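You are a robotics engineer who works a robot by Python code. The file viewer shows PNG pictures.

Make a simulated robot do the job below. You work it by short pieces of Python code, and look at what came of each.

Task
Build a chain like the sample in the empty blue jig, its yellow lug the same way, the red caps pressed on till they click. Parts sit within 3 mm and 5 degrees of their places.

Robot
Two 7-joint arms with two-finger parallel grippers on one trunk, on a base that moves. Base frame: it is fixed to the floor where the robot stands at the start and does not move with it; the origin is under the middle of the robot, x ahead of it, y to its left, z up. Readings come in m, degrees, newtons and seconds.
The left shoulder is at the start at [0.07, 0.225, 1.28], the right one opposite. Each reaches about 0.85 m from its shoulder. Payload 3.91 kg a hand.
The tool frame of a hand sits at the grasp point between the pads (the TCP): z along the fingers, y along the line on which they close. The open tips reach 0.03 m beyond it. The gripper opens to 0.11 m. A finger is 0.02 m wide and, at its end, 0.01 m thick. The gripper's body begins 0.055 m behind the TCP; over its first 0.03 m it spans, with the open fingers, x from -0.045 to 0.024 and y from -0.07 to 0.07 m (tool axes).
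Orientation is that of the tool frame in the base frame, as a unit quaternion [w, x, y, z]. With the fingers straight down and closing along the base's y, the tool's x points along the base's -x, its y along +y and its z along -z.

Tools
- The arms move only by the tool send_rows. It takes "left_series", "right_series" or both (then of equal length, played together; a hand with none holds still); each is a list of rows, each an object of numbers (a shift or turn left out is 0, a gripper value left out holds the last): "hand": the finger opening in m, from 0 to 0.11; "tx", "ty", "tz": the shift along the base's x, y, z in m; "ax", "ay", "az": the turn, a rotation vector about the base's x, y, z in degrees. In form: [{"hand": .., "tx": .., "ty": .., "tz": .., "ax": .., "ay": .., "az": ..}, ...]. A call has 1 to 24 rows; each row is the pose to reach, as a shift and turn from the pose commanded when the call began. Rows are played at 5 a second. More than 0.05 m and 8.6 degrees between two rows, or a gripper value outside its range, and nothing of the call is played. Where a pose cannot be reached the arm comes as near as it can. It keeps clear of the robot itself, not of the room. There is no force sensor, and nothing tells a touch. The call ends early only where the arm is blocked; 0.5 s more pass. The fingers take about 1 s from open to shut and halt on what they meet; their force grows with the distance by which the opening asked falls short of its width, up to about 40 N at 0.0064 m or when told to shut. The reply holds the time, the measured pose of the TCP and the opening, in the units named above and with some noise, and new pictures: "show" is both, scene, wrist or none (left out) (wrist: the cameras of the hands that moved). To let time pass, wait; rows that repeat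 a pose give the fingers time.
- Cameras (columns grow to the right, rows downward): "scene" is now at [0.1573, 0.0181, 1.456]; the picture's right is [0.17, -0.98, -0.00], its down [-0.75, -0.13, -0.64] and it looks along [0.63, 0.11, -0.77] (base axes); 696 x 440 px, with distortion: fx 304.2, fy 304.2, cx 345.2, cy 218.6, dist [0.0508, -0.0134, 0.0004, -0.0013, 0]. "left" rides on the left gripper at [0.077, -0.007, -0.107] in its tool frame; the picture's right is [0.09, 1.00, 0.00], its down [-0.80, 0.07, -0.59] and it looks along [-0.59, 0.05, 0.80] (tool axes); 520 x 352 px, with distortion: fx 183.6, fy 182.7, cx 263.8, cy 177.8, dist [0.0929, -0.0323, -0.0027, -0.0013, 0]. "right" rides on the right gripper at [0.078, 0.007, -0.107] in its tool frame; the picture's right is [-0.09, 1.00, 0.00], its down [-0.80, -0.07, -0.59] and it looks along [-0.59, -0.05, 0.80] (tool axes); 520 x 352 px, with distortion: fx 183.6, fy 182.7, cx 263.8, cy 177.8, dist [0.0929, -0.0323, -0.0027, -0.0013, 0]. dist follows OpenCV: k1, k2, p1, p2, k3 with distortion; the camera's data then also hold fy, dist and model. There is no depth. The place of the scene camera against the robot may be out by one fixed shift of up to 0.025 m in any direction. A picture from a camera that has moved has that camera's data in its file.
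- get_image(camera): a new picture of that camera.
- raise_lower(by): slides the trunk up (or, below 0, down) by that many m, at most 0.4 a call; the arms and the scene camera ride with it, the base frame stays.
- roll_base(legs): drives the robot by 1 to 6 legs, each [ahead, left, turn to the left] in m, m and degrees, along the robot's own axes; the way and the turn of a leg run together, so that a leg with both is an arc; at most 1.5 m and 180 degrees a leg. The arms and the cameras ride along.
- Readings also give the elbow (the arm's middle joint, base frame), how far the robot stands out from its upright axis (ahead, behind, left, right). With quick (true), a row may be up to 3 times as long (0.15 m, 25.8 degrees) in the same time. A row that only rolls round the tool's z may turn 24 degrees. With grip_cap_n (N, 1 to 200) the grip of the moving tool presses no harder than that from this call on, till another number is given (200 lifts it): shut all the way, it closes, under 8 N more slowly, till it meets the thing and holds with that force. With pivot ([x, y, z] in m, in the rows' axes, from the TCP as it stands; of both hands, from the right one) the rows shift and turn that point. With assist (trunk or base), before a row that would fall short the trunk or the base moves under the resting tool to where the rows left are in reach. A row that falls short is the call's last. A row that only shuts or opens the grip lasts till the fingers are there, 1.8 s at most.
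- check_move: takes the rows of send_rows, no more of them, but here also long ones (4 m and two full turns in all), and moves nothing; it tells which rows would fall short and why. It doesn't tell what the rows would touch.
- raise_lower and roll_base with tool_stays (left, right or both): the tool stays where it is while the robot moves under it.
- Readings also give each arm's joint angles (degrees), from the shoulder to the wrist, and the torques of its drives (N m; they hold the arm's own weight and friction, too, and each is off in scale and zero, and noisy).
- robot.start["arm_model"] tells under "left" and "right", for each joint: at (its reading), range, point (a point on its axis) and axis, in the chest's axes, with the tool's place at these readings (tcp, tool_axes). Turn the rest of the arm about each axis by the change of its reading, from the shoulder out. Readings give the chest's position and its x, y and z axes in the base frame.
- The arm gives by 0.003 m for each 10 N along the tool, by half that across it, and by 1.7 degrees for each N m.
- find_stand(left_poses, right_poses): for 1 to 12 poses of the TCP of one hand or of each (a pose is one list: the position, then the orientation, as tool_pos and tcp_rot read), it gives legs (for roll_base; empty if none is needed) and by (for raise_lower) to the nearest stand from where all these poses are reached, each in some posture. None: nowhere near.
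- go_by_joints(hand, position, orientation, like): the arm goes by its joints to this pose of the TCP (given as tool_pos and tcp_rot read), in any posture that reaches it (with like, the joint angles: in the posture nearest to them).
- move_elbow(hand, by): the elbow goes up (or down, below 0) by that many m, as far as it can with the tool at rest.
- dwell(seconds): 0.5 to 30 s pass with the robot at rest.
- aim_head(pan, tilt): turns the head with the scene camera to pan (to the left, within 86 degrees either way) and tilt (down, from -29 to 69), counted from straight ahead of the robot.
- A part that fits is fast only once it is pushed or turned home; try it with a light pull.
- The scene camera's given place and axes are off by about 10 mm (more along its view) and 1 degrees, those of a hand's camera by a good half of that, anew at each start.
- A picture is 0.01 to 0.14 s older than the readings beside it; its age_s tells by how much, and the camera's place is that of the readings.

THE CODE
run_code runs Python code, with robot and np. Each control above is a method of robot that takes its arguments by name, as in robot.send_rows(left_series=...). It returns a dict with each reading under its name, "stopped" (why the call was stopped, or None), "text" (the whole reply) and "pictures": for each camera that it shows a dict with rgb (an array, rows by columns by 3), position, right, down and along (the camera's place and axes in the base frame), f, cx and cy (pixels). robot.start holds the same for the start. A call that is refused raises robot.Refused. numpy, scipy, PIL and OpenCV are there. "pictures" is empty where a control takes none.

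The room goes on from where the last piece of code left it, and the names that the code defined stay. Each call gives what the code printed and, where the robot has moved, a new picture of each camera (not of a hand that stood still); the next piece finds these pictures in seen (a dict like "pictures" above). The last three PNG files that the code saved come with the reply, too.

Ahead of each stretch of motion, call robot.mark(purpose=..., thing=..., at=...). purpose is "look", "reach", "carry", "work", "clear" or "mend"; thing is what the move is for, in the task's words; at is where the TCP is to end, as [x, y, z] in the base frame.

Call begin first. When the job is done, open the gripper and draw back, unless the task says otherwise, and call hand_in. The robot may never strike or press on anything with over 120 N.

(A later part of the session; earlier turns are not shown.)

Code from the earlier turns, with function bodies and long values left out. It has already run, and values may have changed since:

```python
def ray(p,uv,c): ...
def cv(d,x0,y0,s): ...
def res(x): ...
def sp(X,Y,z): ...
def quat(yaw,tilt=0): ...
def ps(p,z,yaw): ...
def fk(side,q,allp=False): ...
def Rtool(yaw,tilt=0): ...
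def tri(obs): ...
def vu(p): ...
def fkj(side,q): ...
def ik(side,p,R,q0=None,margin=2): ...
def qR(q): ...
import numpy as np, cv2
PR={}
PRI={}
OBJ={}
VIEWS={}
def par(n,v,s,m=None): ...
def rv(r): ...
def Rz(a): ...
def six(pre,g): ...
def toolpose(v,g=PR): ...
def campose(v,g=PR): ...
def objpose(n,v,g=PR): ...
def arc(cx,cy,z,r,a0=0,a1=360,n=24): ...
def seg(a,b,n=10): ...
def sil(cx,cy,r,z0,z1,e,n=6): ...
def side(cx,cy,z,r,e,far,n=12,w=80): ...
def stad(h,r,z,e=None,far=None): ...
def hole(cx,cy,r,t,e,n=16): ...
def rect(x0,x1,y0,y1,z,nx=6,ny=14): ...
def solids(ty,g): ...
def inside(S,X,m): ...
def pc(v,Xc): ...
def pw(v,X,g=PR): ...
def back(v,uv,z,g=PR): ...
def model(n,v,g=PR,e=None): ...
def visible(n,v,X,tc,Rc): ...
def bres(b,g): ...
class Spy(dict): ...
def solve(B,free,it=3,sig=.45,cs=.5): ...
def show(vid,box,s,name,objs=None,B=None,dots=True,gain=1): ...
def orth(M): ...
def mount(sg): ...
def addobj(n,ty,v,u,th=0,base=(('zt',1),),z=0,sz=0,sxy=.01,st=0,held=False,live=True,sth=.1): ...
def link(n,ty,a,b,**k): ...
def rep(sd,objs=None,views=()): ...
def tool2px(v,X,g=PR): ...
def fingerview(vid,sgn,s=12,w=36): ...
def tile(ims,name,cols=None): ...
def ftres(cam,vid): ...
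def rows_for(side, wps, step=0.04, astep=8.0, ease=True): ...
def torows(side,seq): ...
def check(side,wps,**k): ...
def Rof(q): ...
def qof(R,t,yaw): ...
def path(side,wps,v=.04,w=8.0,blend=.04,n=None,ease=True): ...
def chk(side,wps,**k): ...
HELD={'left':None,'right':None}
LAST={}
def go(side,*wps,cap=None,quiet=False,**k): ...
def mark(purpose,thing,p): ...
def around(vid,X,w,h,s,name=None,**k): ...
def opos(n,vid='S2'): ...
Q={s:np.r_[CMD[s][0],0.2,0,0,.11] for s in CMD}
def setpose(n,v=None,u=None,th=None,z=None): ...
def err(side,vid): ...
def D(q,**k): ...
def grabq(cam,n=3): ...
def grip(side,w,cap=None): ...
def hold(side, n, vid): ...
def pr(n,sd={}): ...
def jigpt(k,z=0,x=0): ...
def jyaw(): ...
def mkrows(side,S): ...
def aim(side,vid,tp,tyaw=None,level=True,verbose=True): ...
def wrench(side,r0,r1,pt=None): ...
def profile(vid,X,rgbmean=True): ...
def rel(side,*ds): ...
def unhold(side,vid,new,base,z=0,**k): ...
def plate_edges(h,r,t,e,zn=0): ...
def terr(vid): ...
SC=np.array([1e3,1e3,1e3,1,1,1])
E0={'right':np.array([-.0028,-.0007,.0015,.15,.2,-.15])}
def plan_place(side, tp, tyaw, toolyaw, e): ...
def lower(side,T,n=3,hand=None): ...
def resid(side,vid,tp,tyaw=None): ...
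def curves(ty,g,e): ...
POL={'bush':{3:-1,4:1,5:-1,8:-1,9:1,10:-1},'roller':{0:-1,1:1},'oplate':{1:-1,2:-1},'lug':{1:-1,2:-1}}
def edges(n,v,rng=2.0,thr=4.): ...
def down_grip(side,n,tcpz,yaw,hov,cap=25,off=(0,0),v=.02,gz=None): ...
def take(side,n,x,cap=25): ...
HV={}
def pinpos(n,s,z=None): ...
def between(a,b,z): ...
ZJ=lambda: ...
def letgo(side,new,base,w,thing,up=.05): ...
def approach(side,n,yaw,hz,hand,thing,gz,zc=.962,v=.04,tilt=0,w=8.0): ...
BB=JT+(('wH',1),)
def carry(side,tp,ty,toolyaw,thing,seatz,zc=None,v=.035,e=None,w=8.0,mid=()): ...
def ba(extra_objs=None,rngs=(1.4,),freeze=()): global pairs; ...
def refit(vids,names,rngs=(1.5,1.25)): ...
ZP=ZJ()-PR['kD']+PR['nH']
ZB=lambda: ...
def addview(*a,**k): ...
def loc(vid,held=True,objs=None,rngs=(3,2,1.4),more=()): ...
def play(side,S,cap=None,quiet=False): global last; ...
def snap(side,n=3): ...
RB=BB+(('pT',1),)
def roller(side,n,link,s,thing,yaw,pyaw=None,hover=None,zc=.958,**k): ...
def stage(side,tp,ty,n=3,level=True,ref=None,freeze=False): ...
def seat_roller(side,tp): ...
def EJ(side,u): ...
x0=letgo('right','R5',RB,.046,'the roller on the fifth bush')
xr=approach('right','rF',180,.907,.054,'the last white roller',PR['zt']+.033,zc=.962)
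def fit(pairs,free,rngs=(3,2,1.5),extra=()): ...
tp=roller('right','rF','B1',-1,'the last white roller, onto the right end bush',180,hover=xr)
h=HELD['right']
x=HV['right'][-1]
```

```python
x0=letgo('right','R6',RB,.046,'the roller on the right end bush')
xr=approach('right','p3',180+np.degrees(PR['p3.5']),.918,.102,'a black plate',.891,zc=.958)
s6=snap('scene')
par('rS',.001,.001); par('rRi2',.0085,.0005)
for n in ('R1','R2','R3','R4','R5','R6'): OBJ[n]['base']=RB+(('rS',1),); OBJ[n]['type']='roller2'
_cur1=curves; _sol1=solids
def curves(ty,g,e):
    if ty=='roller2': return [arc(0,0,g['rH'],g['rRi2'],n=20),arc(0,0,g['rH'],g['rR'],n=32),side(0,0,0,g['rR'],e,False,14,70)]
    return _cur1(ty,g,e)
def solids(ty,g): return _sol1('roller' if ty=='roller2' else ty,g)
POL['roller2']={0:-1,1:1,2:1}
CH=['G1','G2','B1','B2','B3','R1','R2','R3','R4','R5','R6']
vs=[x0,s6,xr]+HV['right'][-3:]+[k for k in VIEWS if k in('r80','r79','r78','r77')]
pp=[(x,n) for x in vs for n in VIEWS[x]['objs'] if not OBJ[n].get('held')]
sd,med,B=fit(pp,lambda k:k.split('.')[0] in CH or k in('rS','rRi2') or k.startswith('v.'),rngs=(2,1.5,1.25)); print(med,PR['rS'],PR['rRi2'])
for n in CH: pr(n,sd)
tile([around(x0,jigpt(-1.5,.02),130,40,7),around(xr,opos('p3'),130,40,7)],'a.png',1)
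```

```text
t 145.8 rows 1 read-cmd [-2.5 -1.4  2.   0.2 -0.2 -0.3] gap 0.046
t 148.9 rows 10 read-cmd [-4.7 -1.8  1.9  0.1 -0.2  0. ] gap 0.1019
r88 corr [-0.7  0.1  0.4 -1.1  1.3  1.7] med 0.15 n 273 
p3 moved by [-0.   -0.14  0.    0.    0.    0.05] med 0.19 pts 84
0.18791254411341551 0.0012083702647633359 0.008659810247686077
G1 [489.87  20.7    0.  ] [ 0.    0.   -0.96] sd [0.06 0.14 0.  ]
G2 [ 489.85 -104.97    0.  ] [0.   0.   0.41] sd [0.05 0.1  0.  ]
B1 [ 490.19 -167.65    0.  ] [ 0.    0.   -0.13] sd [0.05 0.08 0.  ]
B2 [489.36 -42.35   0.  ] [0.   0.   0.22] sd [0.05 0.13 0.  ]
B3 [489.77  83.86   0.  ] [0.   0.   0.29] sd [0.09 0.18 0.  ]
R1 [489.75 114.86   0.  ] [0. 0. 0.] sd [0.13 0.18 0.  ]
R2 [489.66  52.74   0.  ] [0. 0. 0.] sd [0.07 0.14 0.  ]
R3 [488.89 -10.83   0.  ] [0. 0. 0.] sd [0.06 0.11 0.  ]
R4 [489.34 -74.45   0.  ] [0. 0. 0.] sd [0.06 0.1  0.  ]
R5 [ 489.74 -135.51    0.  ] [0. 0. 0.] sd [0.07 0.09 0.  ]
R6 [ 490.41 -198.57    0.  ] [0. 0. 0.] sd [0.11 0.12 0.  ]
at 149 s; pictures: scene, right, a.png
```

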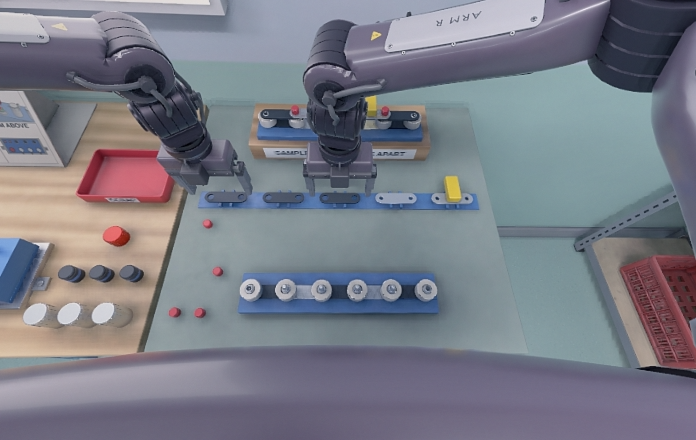

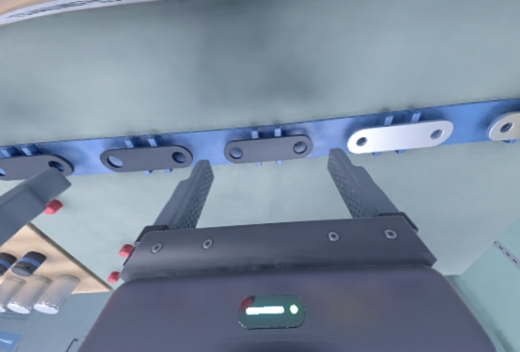

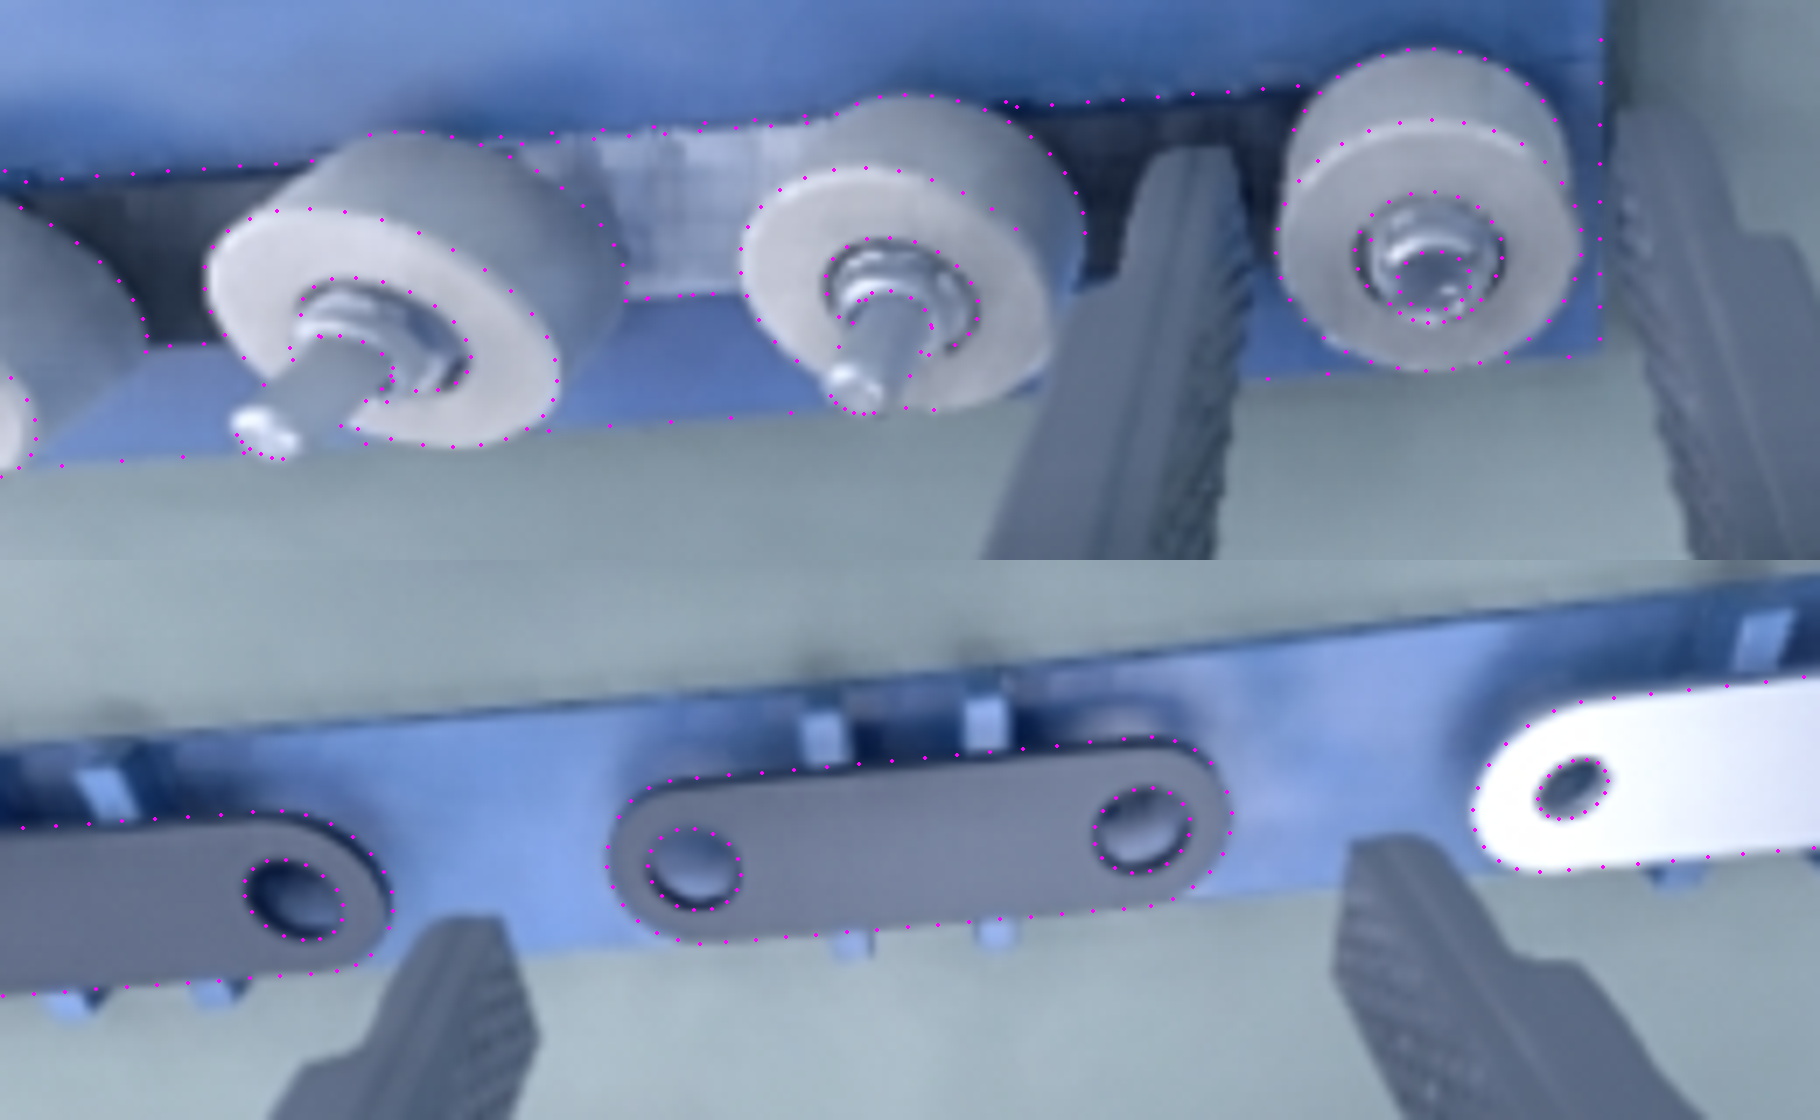

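```python
def plate_grip(side,n,yaw,hov,d=.0014):
    t=opos(n); e=.4*E0[side]+.6*terr(hov); e[3]=terr(hov)[3]; zg=t[2]+.03-d
    T=np.r_[t[:2],zg,yaw,0,0]-e
    go(side,D(T,z=T[2]+.6*(Q[side][2]-T[2])),D(T),v=.015,blend=.008); x=snap(side); loc(x)
    Rt,tt=toolpose(VIEWS[x]); tips=[(tt+Rt@[0,s*.044,.03])[2]-t[2] for s in (1,-1)]; print('err',(terr(x)*SC).round(2),'tips below plate',(-np.array(tips)*1e3).round(2))
    dz=-d-np.mean(tips)
    if max(tips)>0.0001 or min(tips)<-.003:
        play(side,rel(side,(0,0,dz*1e3))); x=snap(side); loc(x)
    y=take(side,n,x,cap=22); return y
y=plate_grip('right','p3',180+np.degrees(PR['p3.5']),xr); h=HELD['right']
def linkaim(n,z): return between(pinpos(n,1),pinpos(n,-1),z)
tp,ty=linkaim('B1',ZP+.006)
z1=carry('right',tp,ty,180,'a black plate, onto the two right bushes',ZB()+PR['bH1'],zc=.965,e=EJ('right',tp[1])+[-.0008,-.0005,0,.1,0,0])
tile([around(y,opos(h,y),70,30,10),around(z1,opos(h,z1)-[0,0,.012],70,45,10)],'a.png',1)
```

```text
t 149.8 rows 3 read-cmd [-3.9 -0.7  1.7  0.2 -0.1  0.1] gap 0.1019
r90 corr [-0.7  0.2  0.6  0.   0.9  0.3] med 0.16 n 282 
err [-3.6  -1.62  1.26  0.25 -0.04  0.22] tips below plate [1.35 1.58]
t 151.2 rows 1 read-cmd [-3.4 -0.7  2.1  0.2  0.2  0. ] gap 0.0871
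hp3 [  0.    -0.94 -28.53] [ -0.15  -0.03 179.92] sd [0. 0. 0.]
r91 corr [-0.1 -0.3 -0.2 -1.1  0.7  3.6] med 0.16 n 297 hp3 [  0.39  -0.13 -28.83] [ -0.04  -0.18 179.59] sd [0.2  0.11 0.28]
t 153.9 rows 11 read-cmd [-2.1 -0.5  2.7 -0.1  0.3 -0.1] gap 0.0871
r92 corr [ 0.3  0.5 -0.9 -0.1 -0.  -1.8] med 0.18 n 534 hp3 [  0.29   0.18 -28.77] [ -0.13  -0.18 179.65] sd [0.15 0.08 0.22]
part - target: mm [ 0.75 -0.25  0.01] yaw -0.13 tilt [0.25 0.32] | tool-cmd [-2.38 -1.76  1.55 -0.04  0.37 -0.17]
at 154 s; pictures: scene, right, a.png
```

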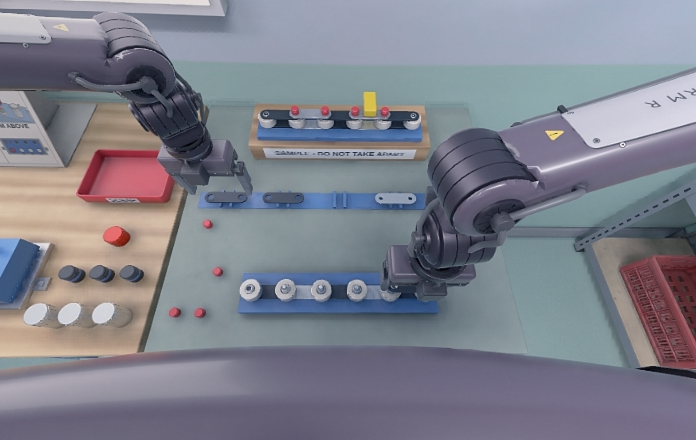

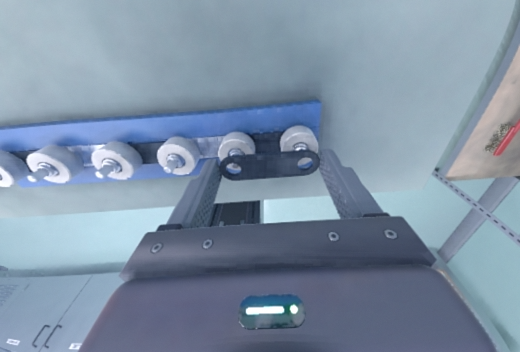

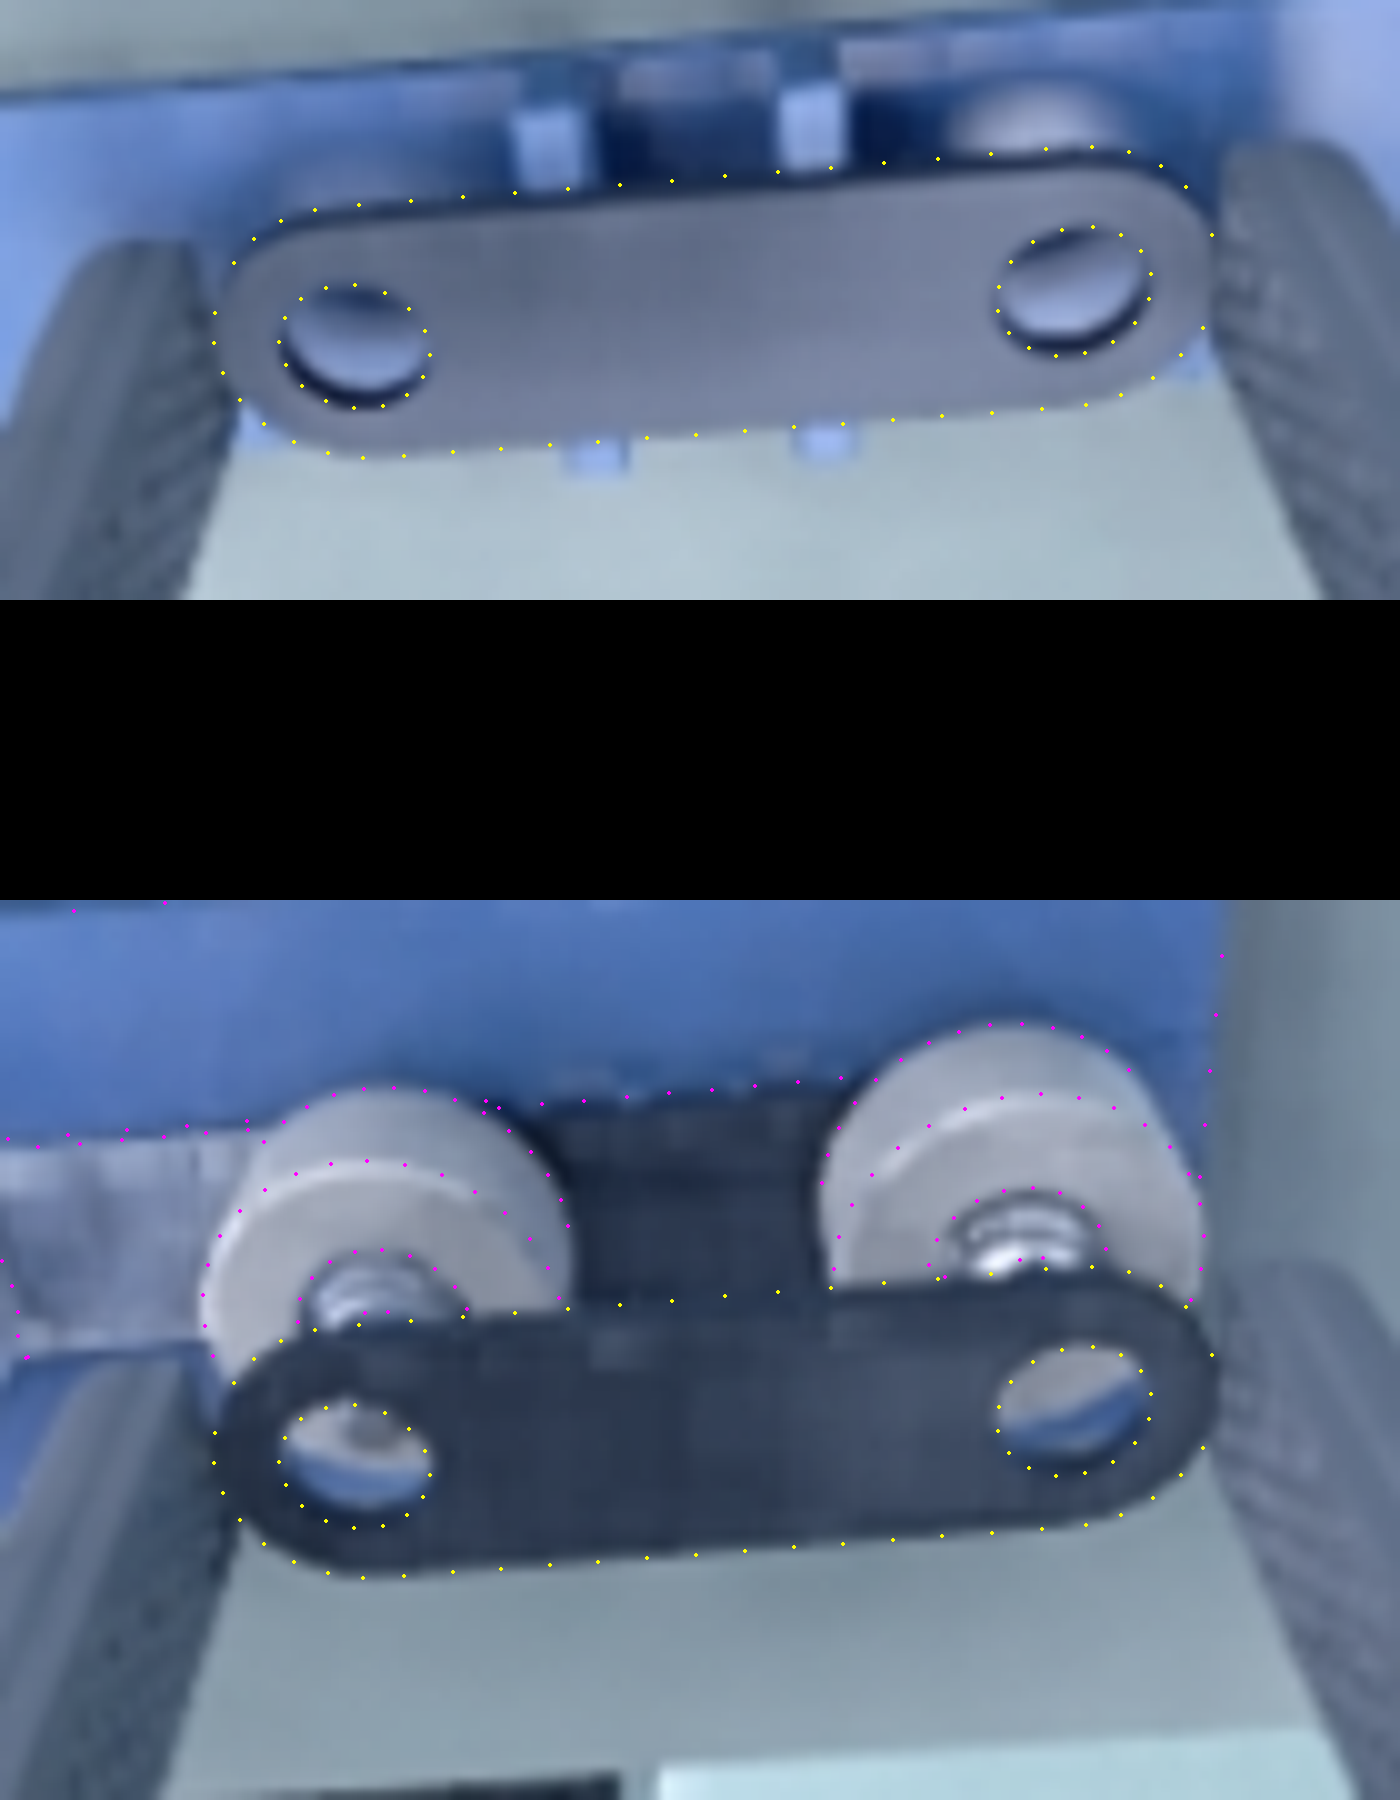

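```python
ref=LAST['right']
d,F=stage('right',np.r_[tp[:2],ZB()+PR['bH']+.002],ty,n=4,ref=ref)
x=HV['right'][-1]; tile([around(x,opos(h,x),60,25,12),around(x,opos(h,x),60,25,12,dots=False)],'a.png',1)
```

```text
t 156.0 rows 4 read-cmd [-3.  -1.5  1.8  0.2  0.1 -0.2] gap 0.0871
r93 corr [-1.1 -0.1 -1.2  1.1  1.6 -0.4] med 0.17 n 472 hp3 [  0.31   0.18 -28.8 ] [ -0.12  -0.15 179.62] sd [0.13 0.07 0.19]
part - target: mm [-0.3   0.59 -0.8 ] yaw 0.32 tilt [ 0.07 -0.18] | tool-cmd [-2.75 -1.2   0.78  0.31  0.22 -0.24]
F [ 2.  -0.9 -4. ]
at 156 s; pictures: scene, right, a.png
```

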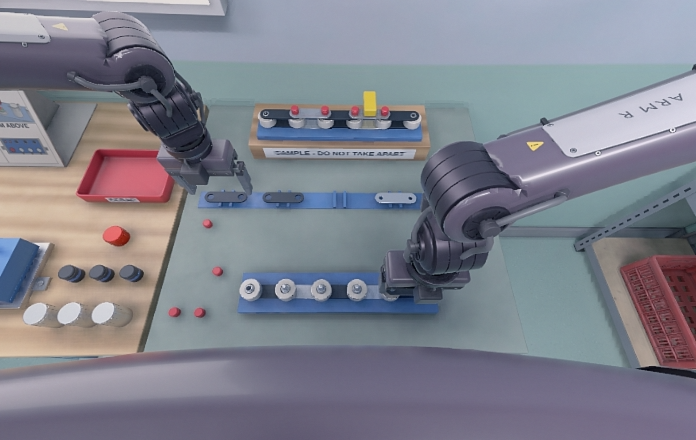

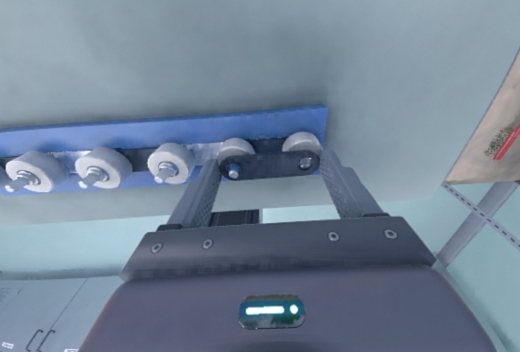

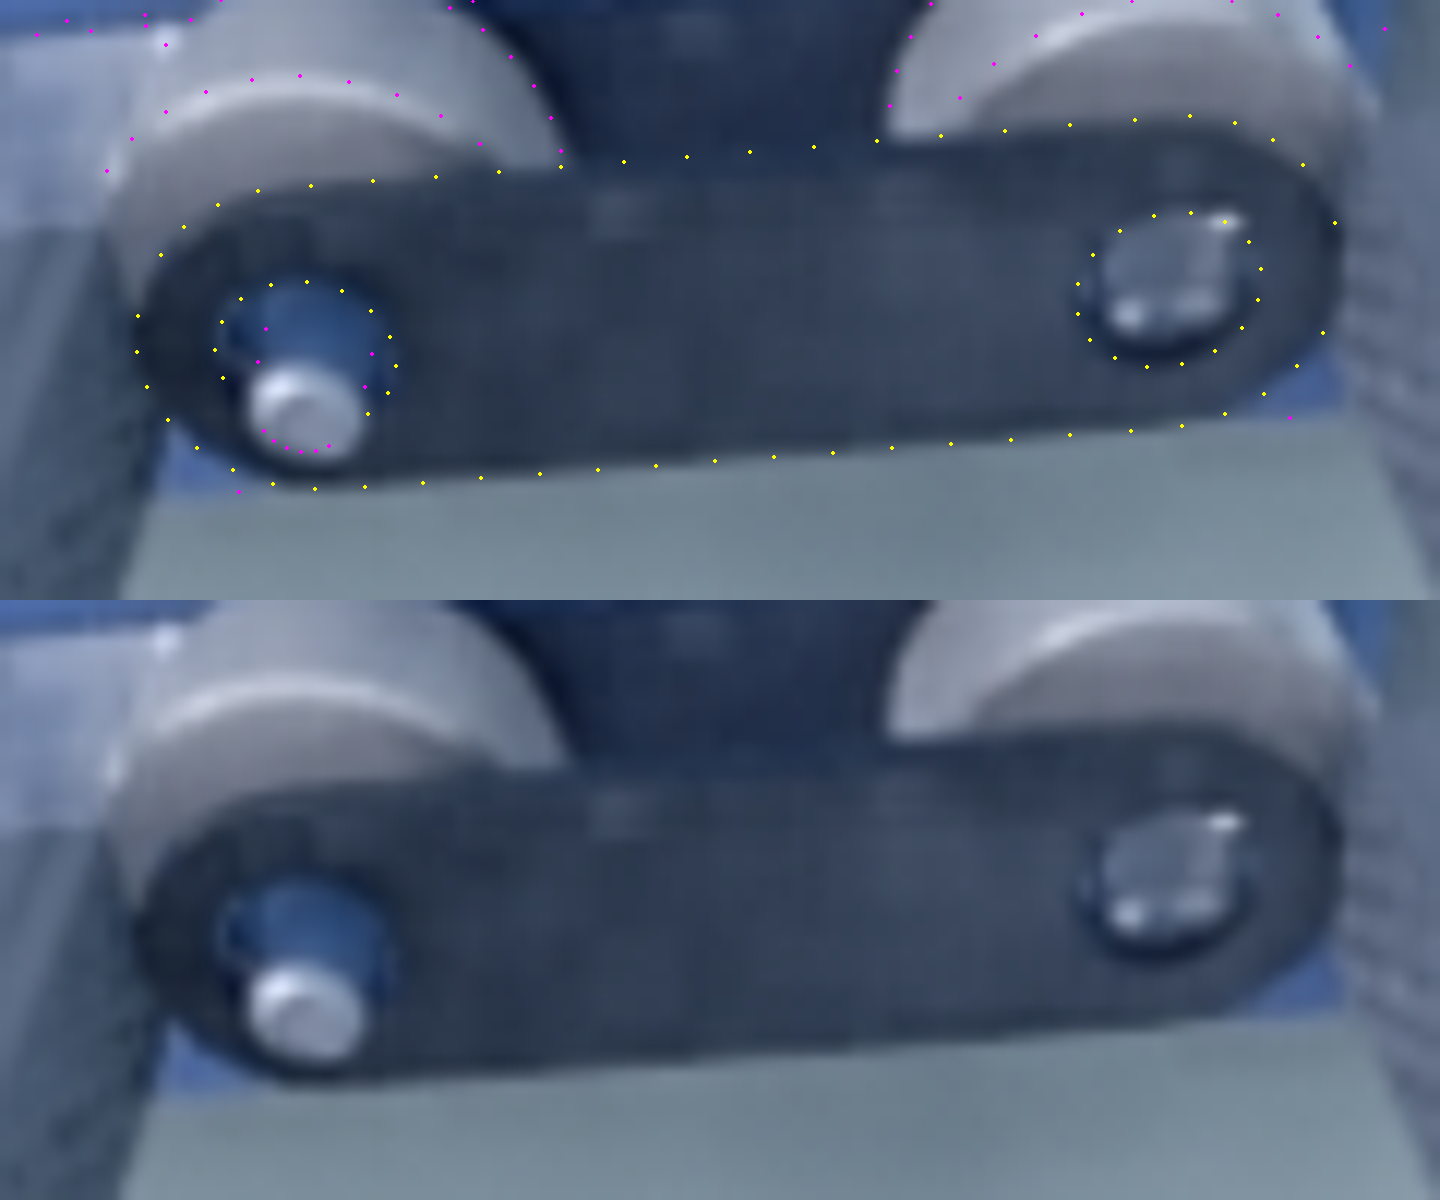

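```python
d,F=stage('right',np.r_[tp[:2]+[-.0002,-.0002],ZB()+.0238],ty,n=3,ref=ref)
x=HV['right'][-1]; tile([around(x,opos(h,x),60,25,12),around(x,opos(h,x),60,25,12,dots=False)],'a.png',1)
```

```text
t 156.9 rows 3 read-cmd [-3.8 -1.3  0.5  0.1  0.  -0.2] gap 0.0871
r94 corr [-0.1  0.  -0.3 -1.1  0.9  0.2] med 0.18 n 509 hp3 [  0.31   0.13 -28.84] [ -0.08  -0.16 179.64] sd [0.11 0.06 0.16]
part - target: mm [-0.12  0.12  0.61] yaw -0.12 tilt [ 0.   -0.01] | tool-cmd [-2.88 -1.14  1.43  0.16  0.2  -0.28]
F [ 2.2  2.6 -4.8]
at 157 s; pictures: scene, right, a.png
```

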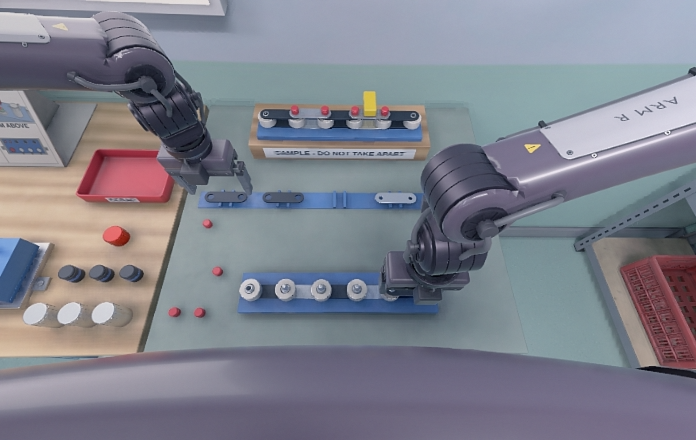

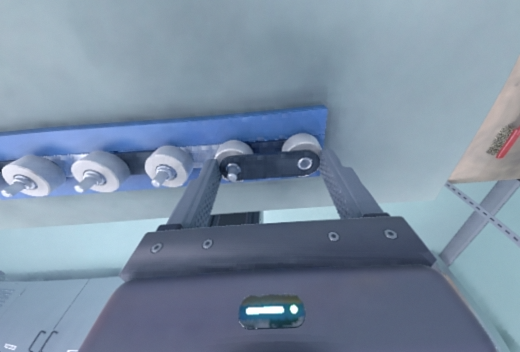

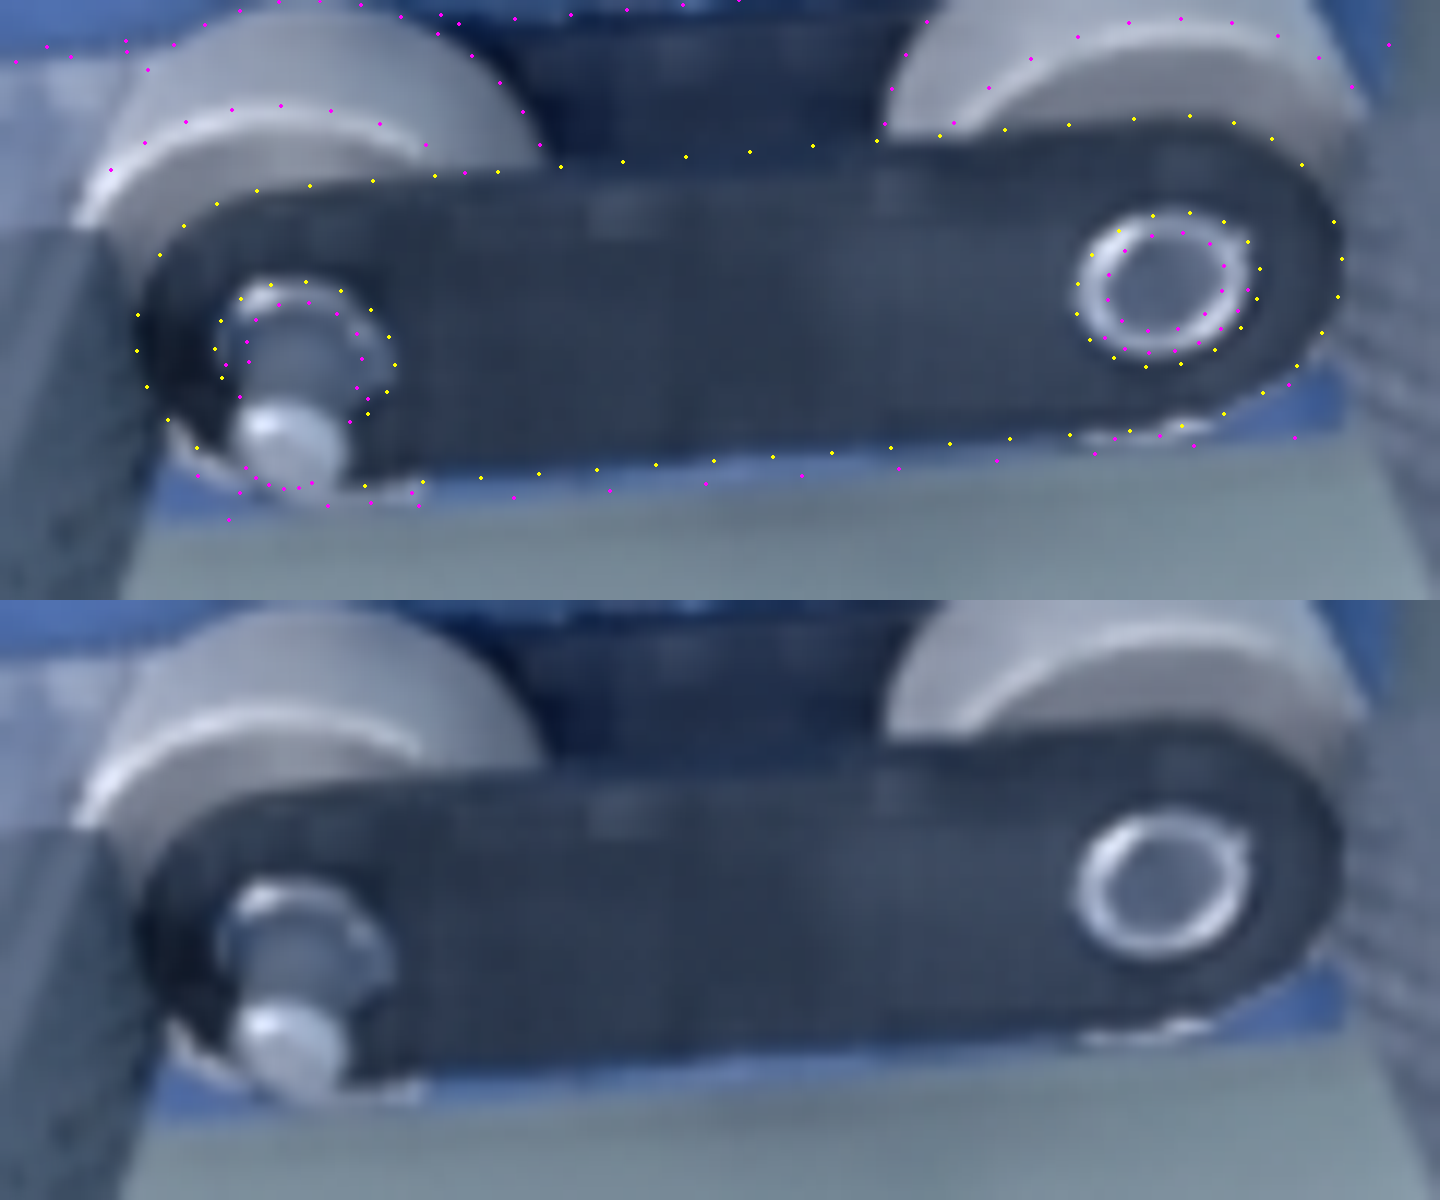

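```python
par('sH',.0235,.001)
PB=BB+(('sH',1),)
x0=letgo('right','P3',PB,.100,'the black plate on the right bushes')
xr=approach('right','p4',180+np.degrees(PR['p4.5']),.918,.102,'the plain grey plate',.891,zc=.958)
loc(x0,objs=[n for n in VIEWS[x0]['objs'] if n!='P3'])
sd,med,B=fit([(x0,'P3')],lambda k:k.startswith('P3.') or k=='sH',rngs=(1.5,1.25)); pr('P3',sd); print(PR['sH'],sd['sH'])
xl=snap('left'); loc(xl); refit([xl],['p1'])
mark('reach','the first black plate',np.r_[opos('p1')[:2],.891])
y=plate_grip('left','p1',-180+np.degrees(PR['p1.5']),xl); h=HELD['left']
tp,ty=linkaim('B3',ZP+.006)
z1=carry('left',tp,ty,-180,'a black plate, onto the two left bushes',ZB()+PR['sH'],zc=.965,e=EJ('left',tp[1]))
def chainfit(vids,names=None):
    names=names or CH
    pp=[(x,n) for x in vids for n in VIEWS[x]['objs'] if not OBJ[n].get('held')]
    for n in names:
        for i in (0,1,5):
            k='%s.%d'%(n,i)
            if PRI[k][1]>0: PRI[k]=(PR[k],.0004 if i<2 else .008)
    sd,med,B=fit(pp,lambda k:k.split('.')[0] in names or (k.startswith('v.') and k.split('.')[1] in vids),rngs=(1.5,1.25))
    print('chain',round(med,2),' '.join('%s(%.1f,%.1f,%.1f)'%(n,PR[n+'.0']*1e3,PR[n+'.1']*1e3,np.degrees(PR[n+'.5'])) for n in names))
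CH+=['P3']
chainfit([z1]); tp,ty=linkaim('B3',ZP+.006); aim('left',z1,tp,ty)
tile([around(x0,opos('P3'),70,25,10,dots=False),around(z1,opos(h,z1)-[0,0,.012],70,45,10)],'a.png',1)
```

```text
t 157.6 rows 1 read-cmd [-3.7 -1.   0.   0.1  0.  -0.2] gap 0.1
t 160.2 rows 8 read-cmd [-4.1 -1.7  1.4  0.1 -0.1  0.1] gap 0.1024
r96 corr [-0.3  0.6  0.1 -0.5  0.2  0.6] med 0.16 n 164 
p4 moved by [-0.05 -0.13  0.    0.    0.    0.09] med 0.11 pts 84
r95 corr [ 0.3 -0.4  0.   0.8  0.2  0.2] med 0.19 n 434 
P3 [ 489.88 -167.48    0.  ] [ 0.    0.   -0.04] sd [0.2 0.1 0. ]
0.024116350096312897 0.0003112061687433424
l97 corr [-0.  -0.3 -0.6  0.9  0.4  0.5] med 0.17 n 227 
p1 [689.37 197.63   0.  ] [ 0.    0.   -0.01] sd [0.07 0.1  0.  ]
t 161.2 rows 3 read-cmd [-2.2 -0.   1.7  0.1  0.2 -0.1] gap 0.102
l98 corr [-1.  -0.8 -0.4 -0.4  0.2 -0.2] med 0.11 n 168 
err [-2.73 -1.24  1.83  0.12  0.19 -0.02] tips below plate [1.48 1.35]
t 162.7 rows 1 read-cmd [-1.6  0.1  2.   0.1  0.1  0. ] gap 0.0872
hp1 [ -0.15  -0.5  -28.59] [  0.08   0.25 179.72] sd [0. 0. 0.]
l99 corr [-0.3 -1.3 -1.6  0.1 -0.9 -0.1] med 0.14 n 174 hp1 [  0.08  -0.51 -28.85] [  0.14   0.14 179.62] sd [0.19 0.12 0.29]
t 165.3 rows 11 read-cmd [-0.5 -0.2  3.8  0.3 -0.2 -0.1] gap 0.0872
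l100 corr [ 0.5 -1.  -0.9  0.7 -0.2 -1.7] med 0.17 n 612 hp1 [  0.23  -0.18 -29.13] [  0.07   0.07 179.66] sd [0.14 0.09 0.22]
part - target: mm [ 1.27  0.09 -0.16] yaw 0.22 tilt [ 0.05 -0.04] | tool-cmd [-1.34 -0.88  3.11  0.19 -0.01 -0.07]
chain 0.15 G1(489.7,20.4,-0.9) G2(489.7,-105.4,0.4) B1(490.2,-167.7,0.2) B2(489.3,-42.0,0.1) B3(489.7,83.9,0.3) R1(489.8,115.0,0.0) R2(489.6,52.7,0.0) R3(488.8,-10.7,0.0) R4(489.2,-74.3,0.0) R5(489.8,-135.3,0.0) R6(490.4,-198.6,0.0) P3(489.9,-167.5,-0.0)
part - target: mm [ 1.35  0.16 -0.21] yaw 0.16 tilt [ 0.03 -0.03] | tool-cmd [-1.37 -0.8   3.07  0.18 -0.   -0.06]
at 165 s; pictures: scene, right, left, a.png
```

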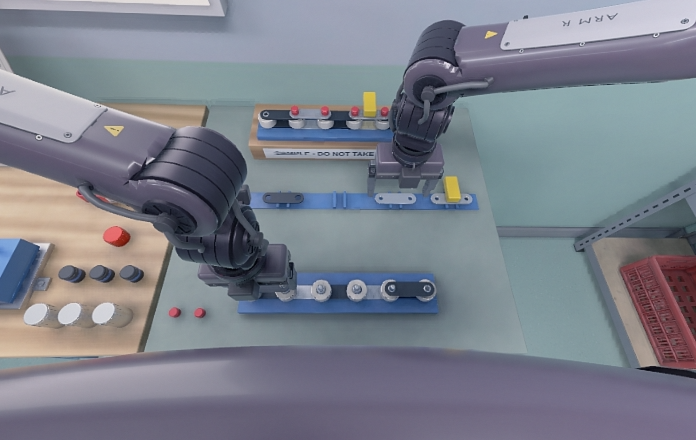

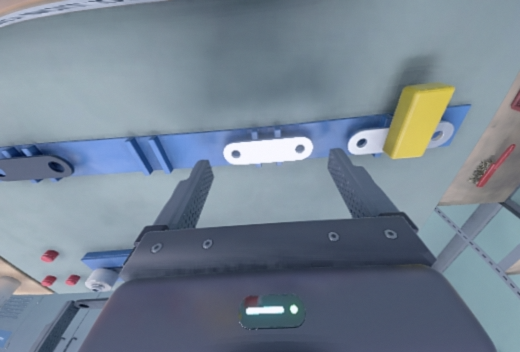

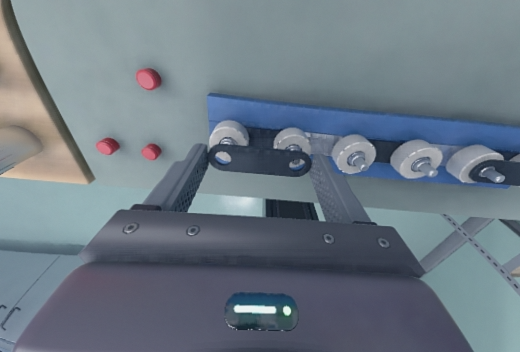

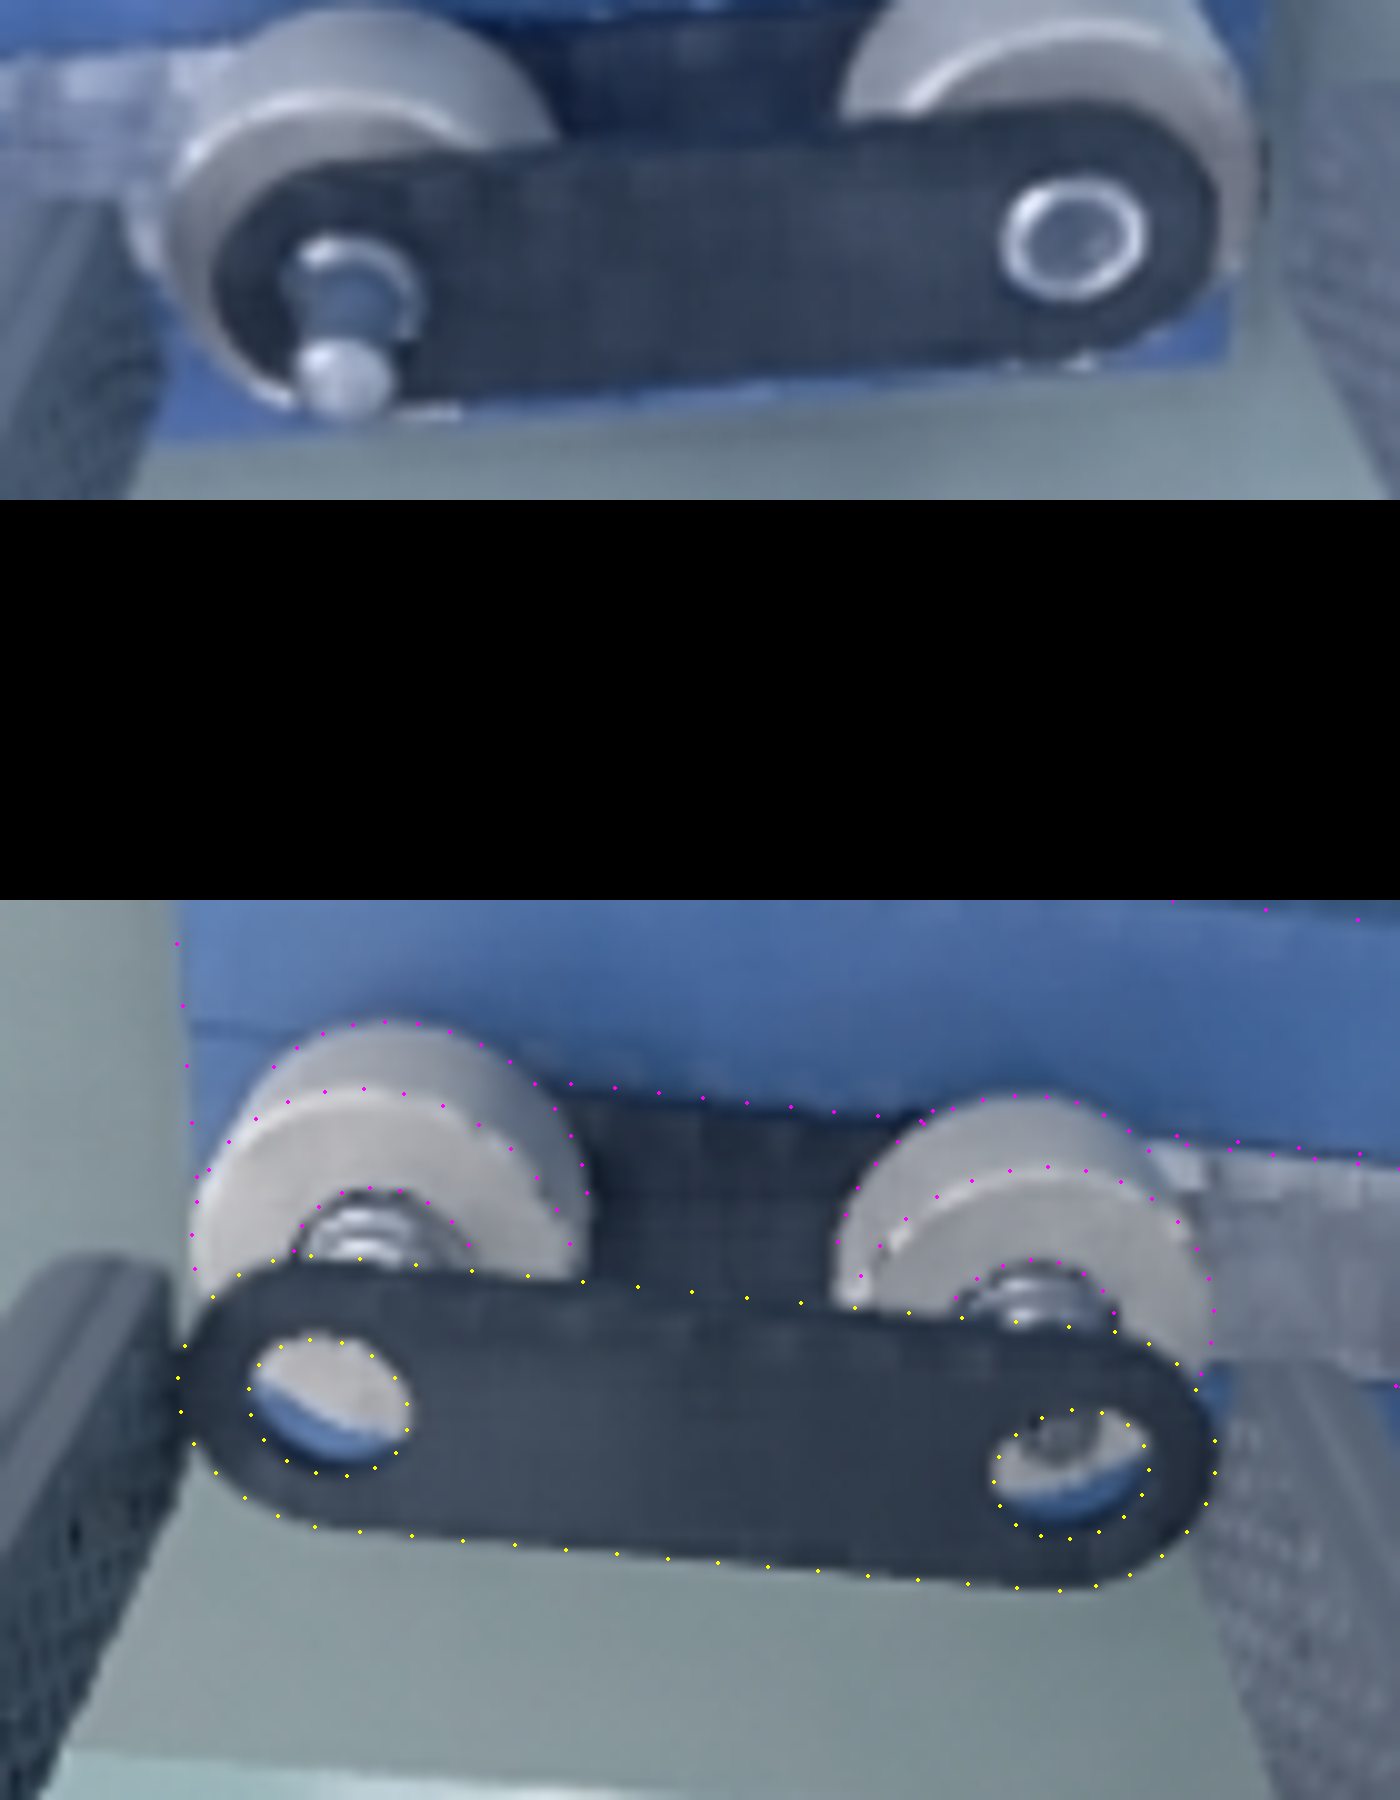

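```python
def seat_plate(side,tp,ty):
    ref=LAST[side]
    d,F=stage(side,np.r_[tp[:2],ZB()+PR['bH']+.0022],ty,n=4,ref=ref)
    if abs(d[:2]).max()>1.3: print('CHECK'); return False
    d,F=stage(side,np.r_[tp[:2],ZB()+.0238],ty,n=3,ref=ref); return d[2]<1.4
ok=seat_plate('left',tp,ty); print(ok)
x=HV['left'][-1]; around(x,opos(h,x),60,25,12,'a.png',dots=False)
```

```text
t 166.4 rows 4 read-cmd [-1.6 -1.   1.9 -0.   0.  -0.1] gap 0.0872
l101 corr [-0.1 -0.  -0.3 -0.7 -0.1 -1.7] med 0.17 n 557 hp1 [  0.22  -0.14 -29.13] [  0.13  -0.02 179.73] sd [0.12 0.07 0.19]
part - target: mm [-0.93 -0.47 -0.93] yaw -0.09 tilt [0.01 0.21] | tool-cmd [-2.25 -1.27  2.14  0.02  0.12 -0.13]
F [ 0.5 -3.6 -0.4]
t 167.2 rows 3 read-cmd [-1.2 -0.9  2.6  0.   0.1 -0.1] gap 0.0872
l102 corr [-0.1 -0.8  0.1 -0.7  0.2 -0.5] med 0.18 n 587 hp1 [  0.28  -0.16 -29.21] [  0.11   0.   179.74] sd [0.11 0.07 0.16]
part - target: mm [ 0.76 -0.17  0.31] yaw -0.04 tilt [-0.    0.18] | tool-cmd [-1.33 -1.45  2.53 -0.03  0.32 -0.11]
F [-0.6  2.8  4.9]
True
at 167 s; pictures: scene, left, a.png
```

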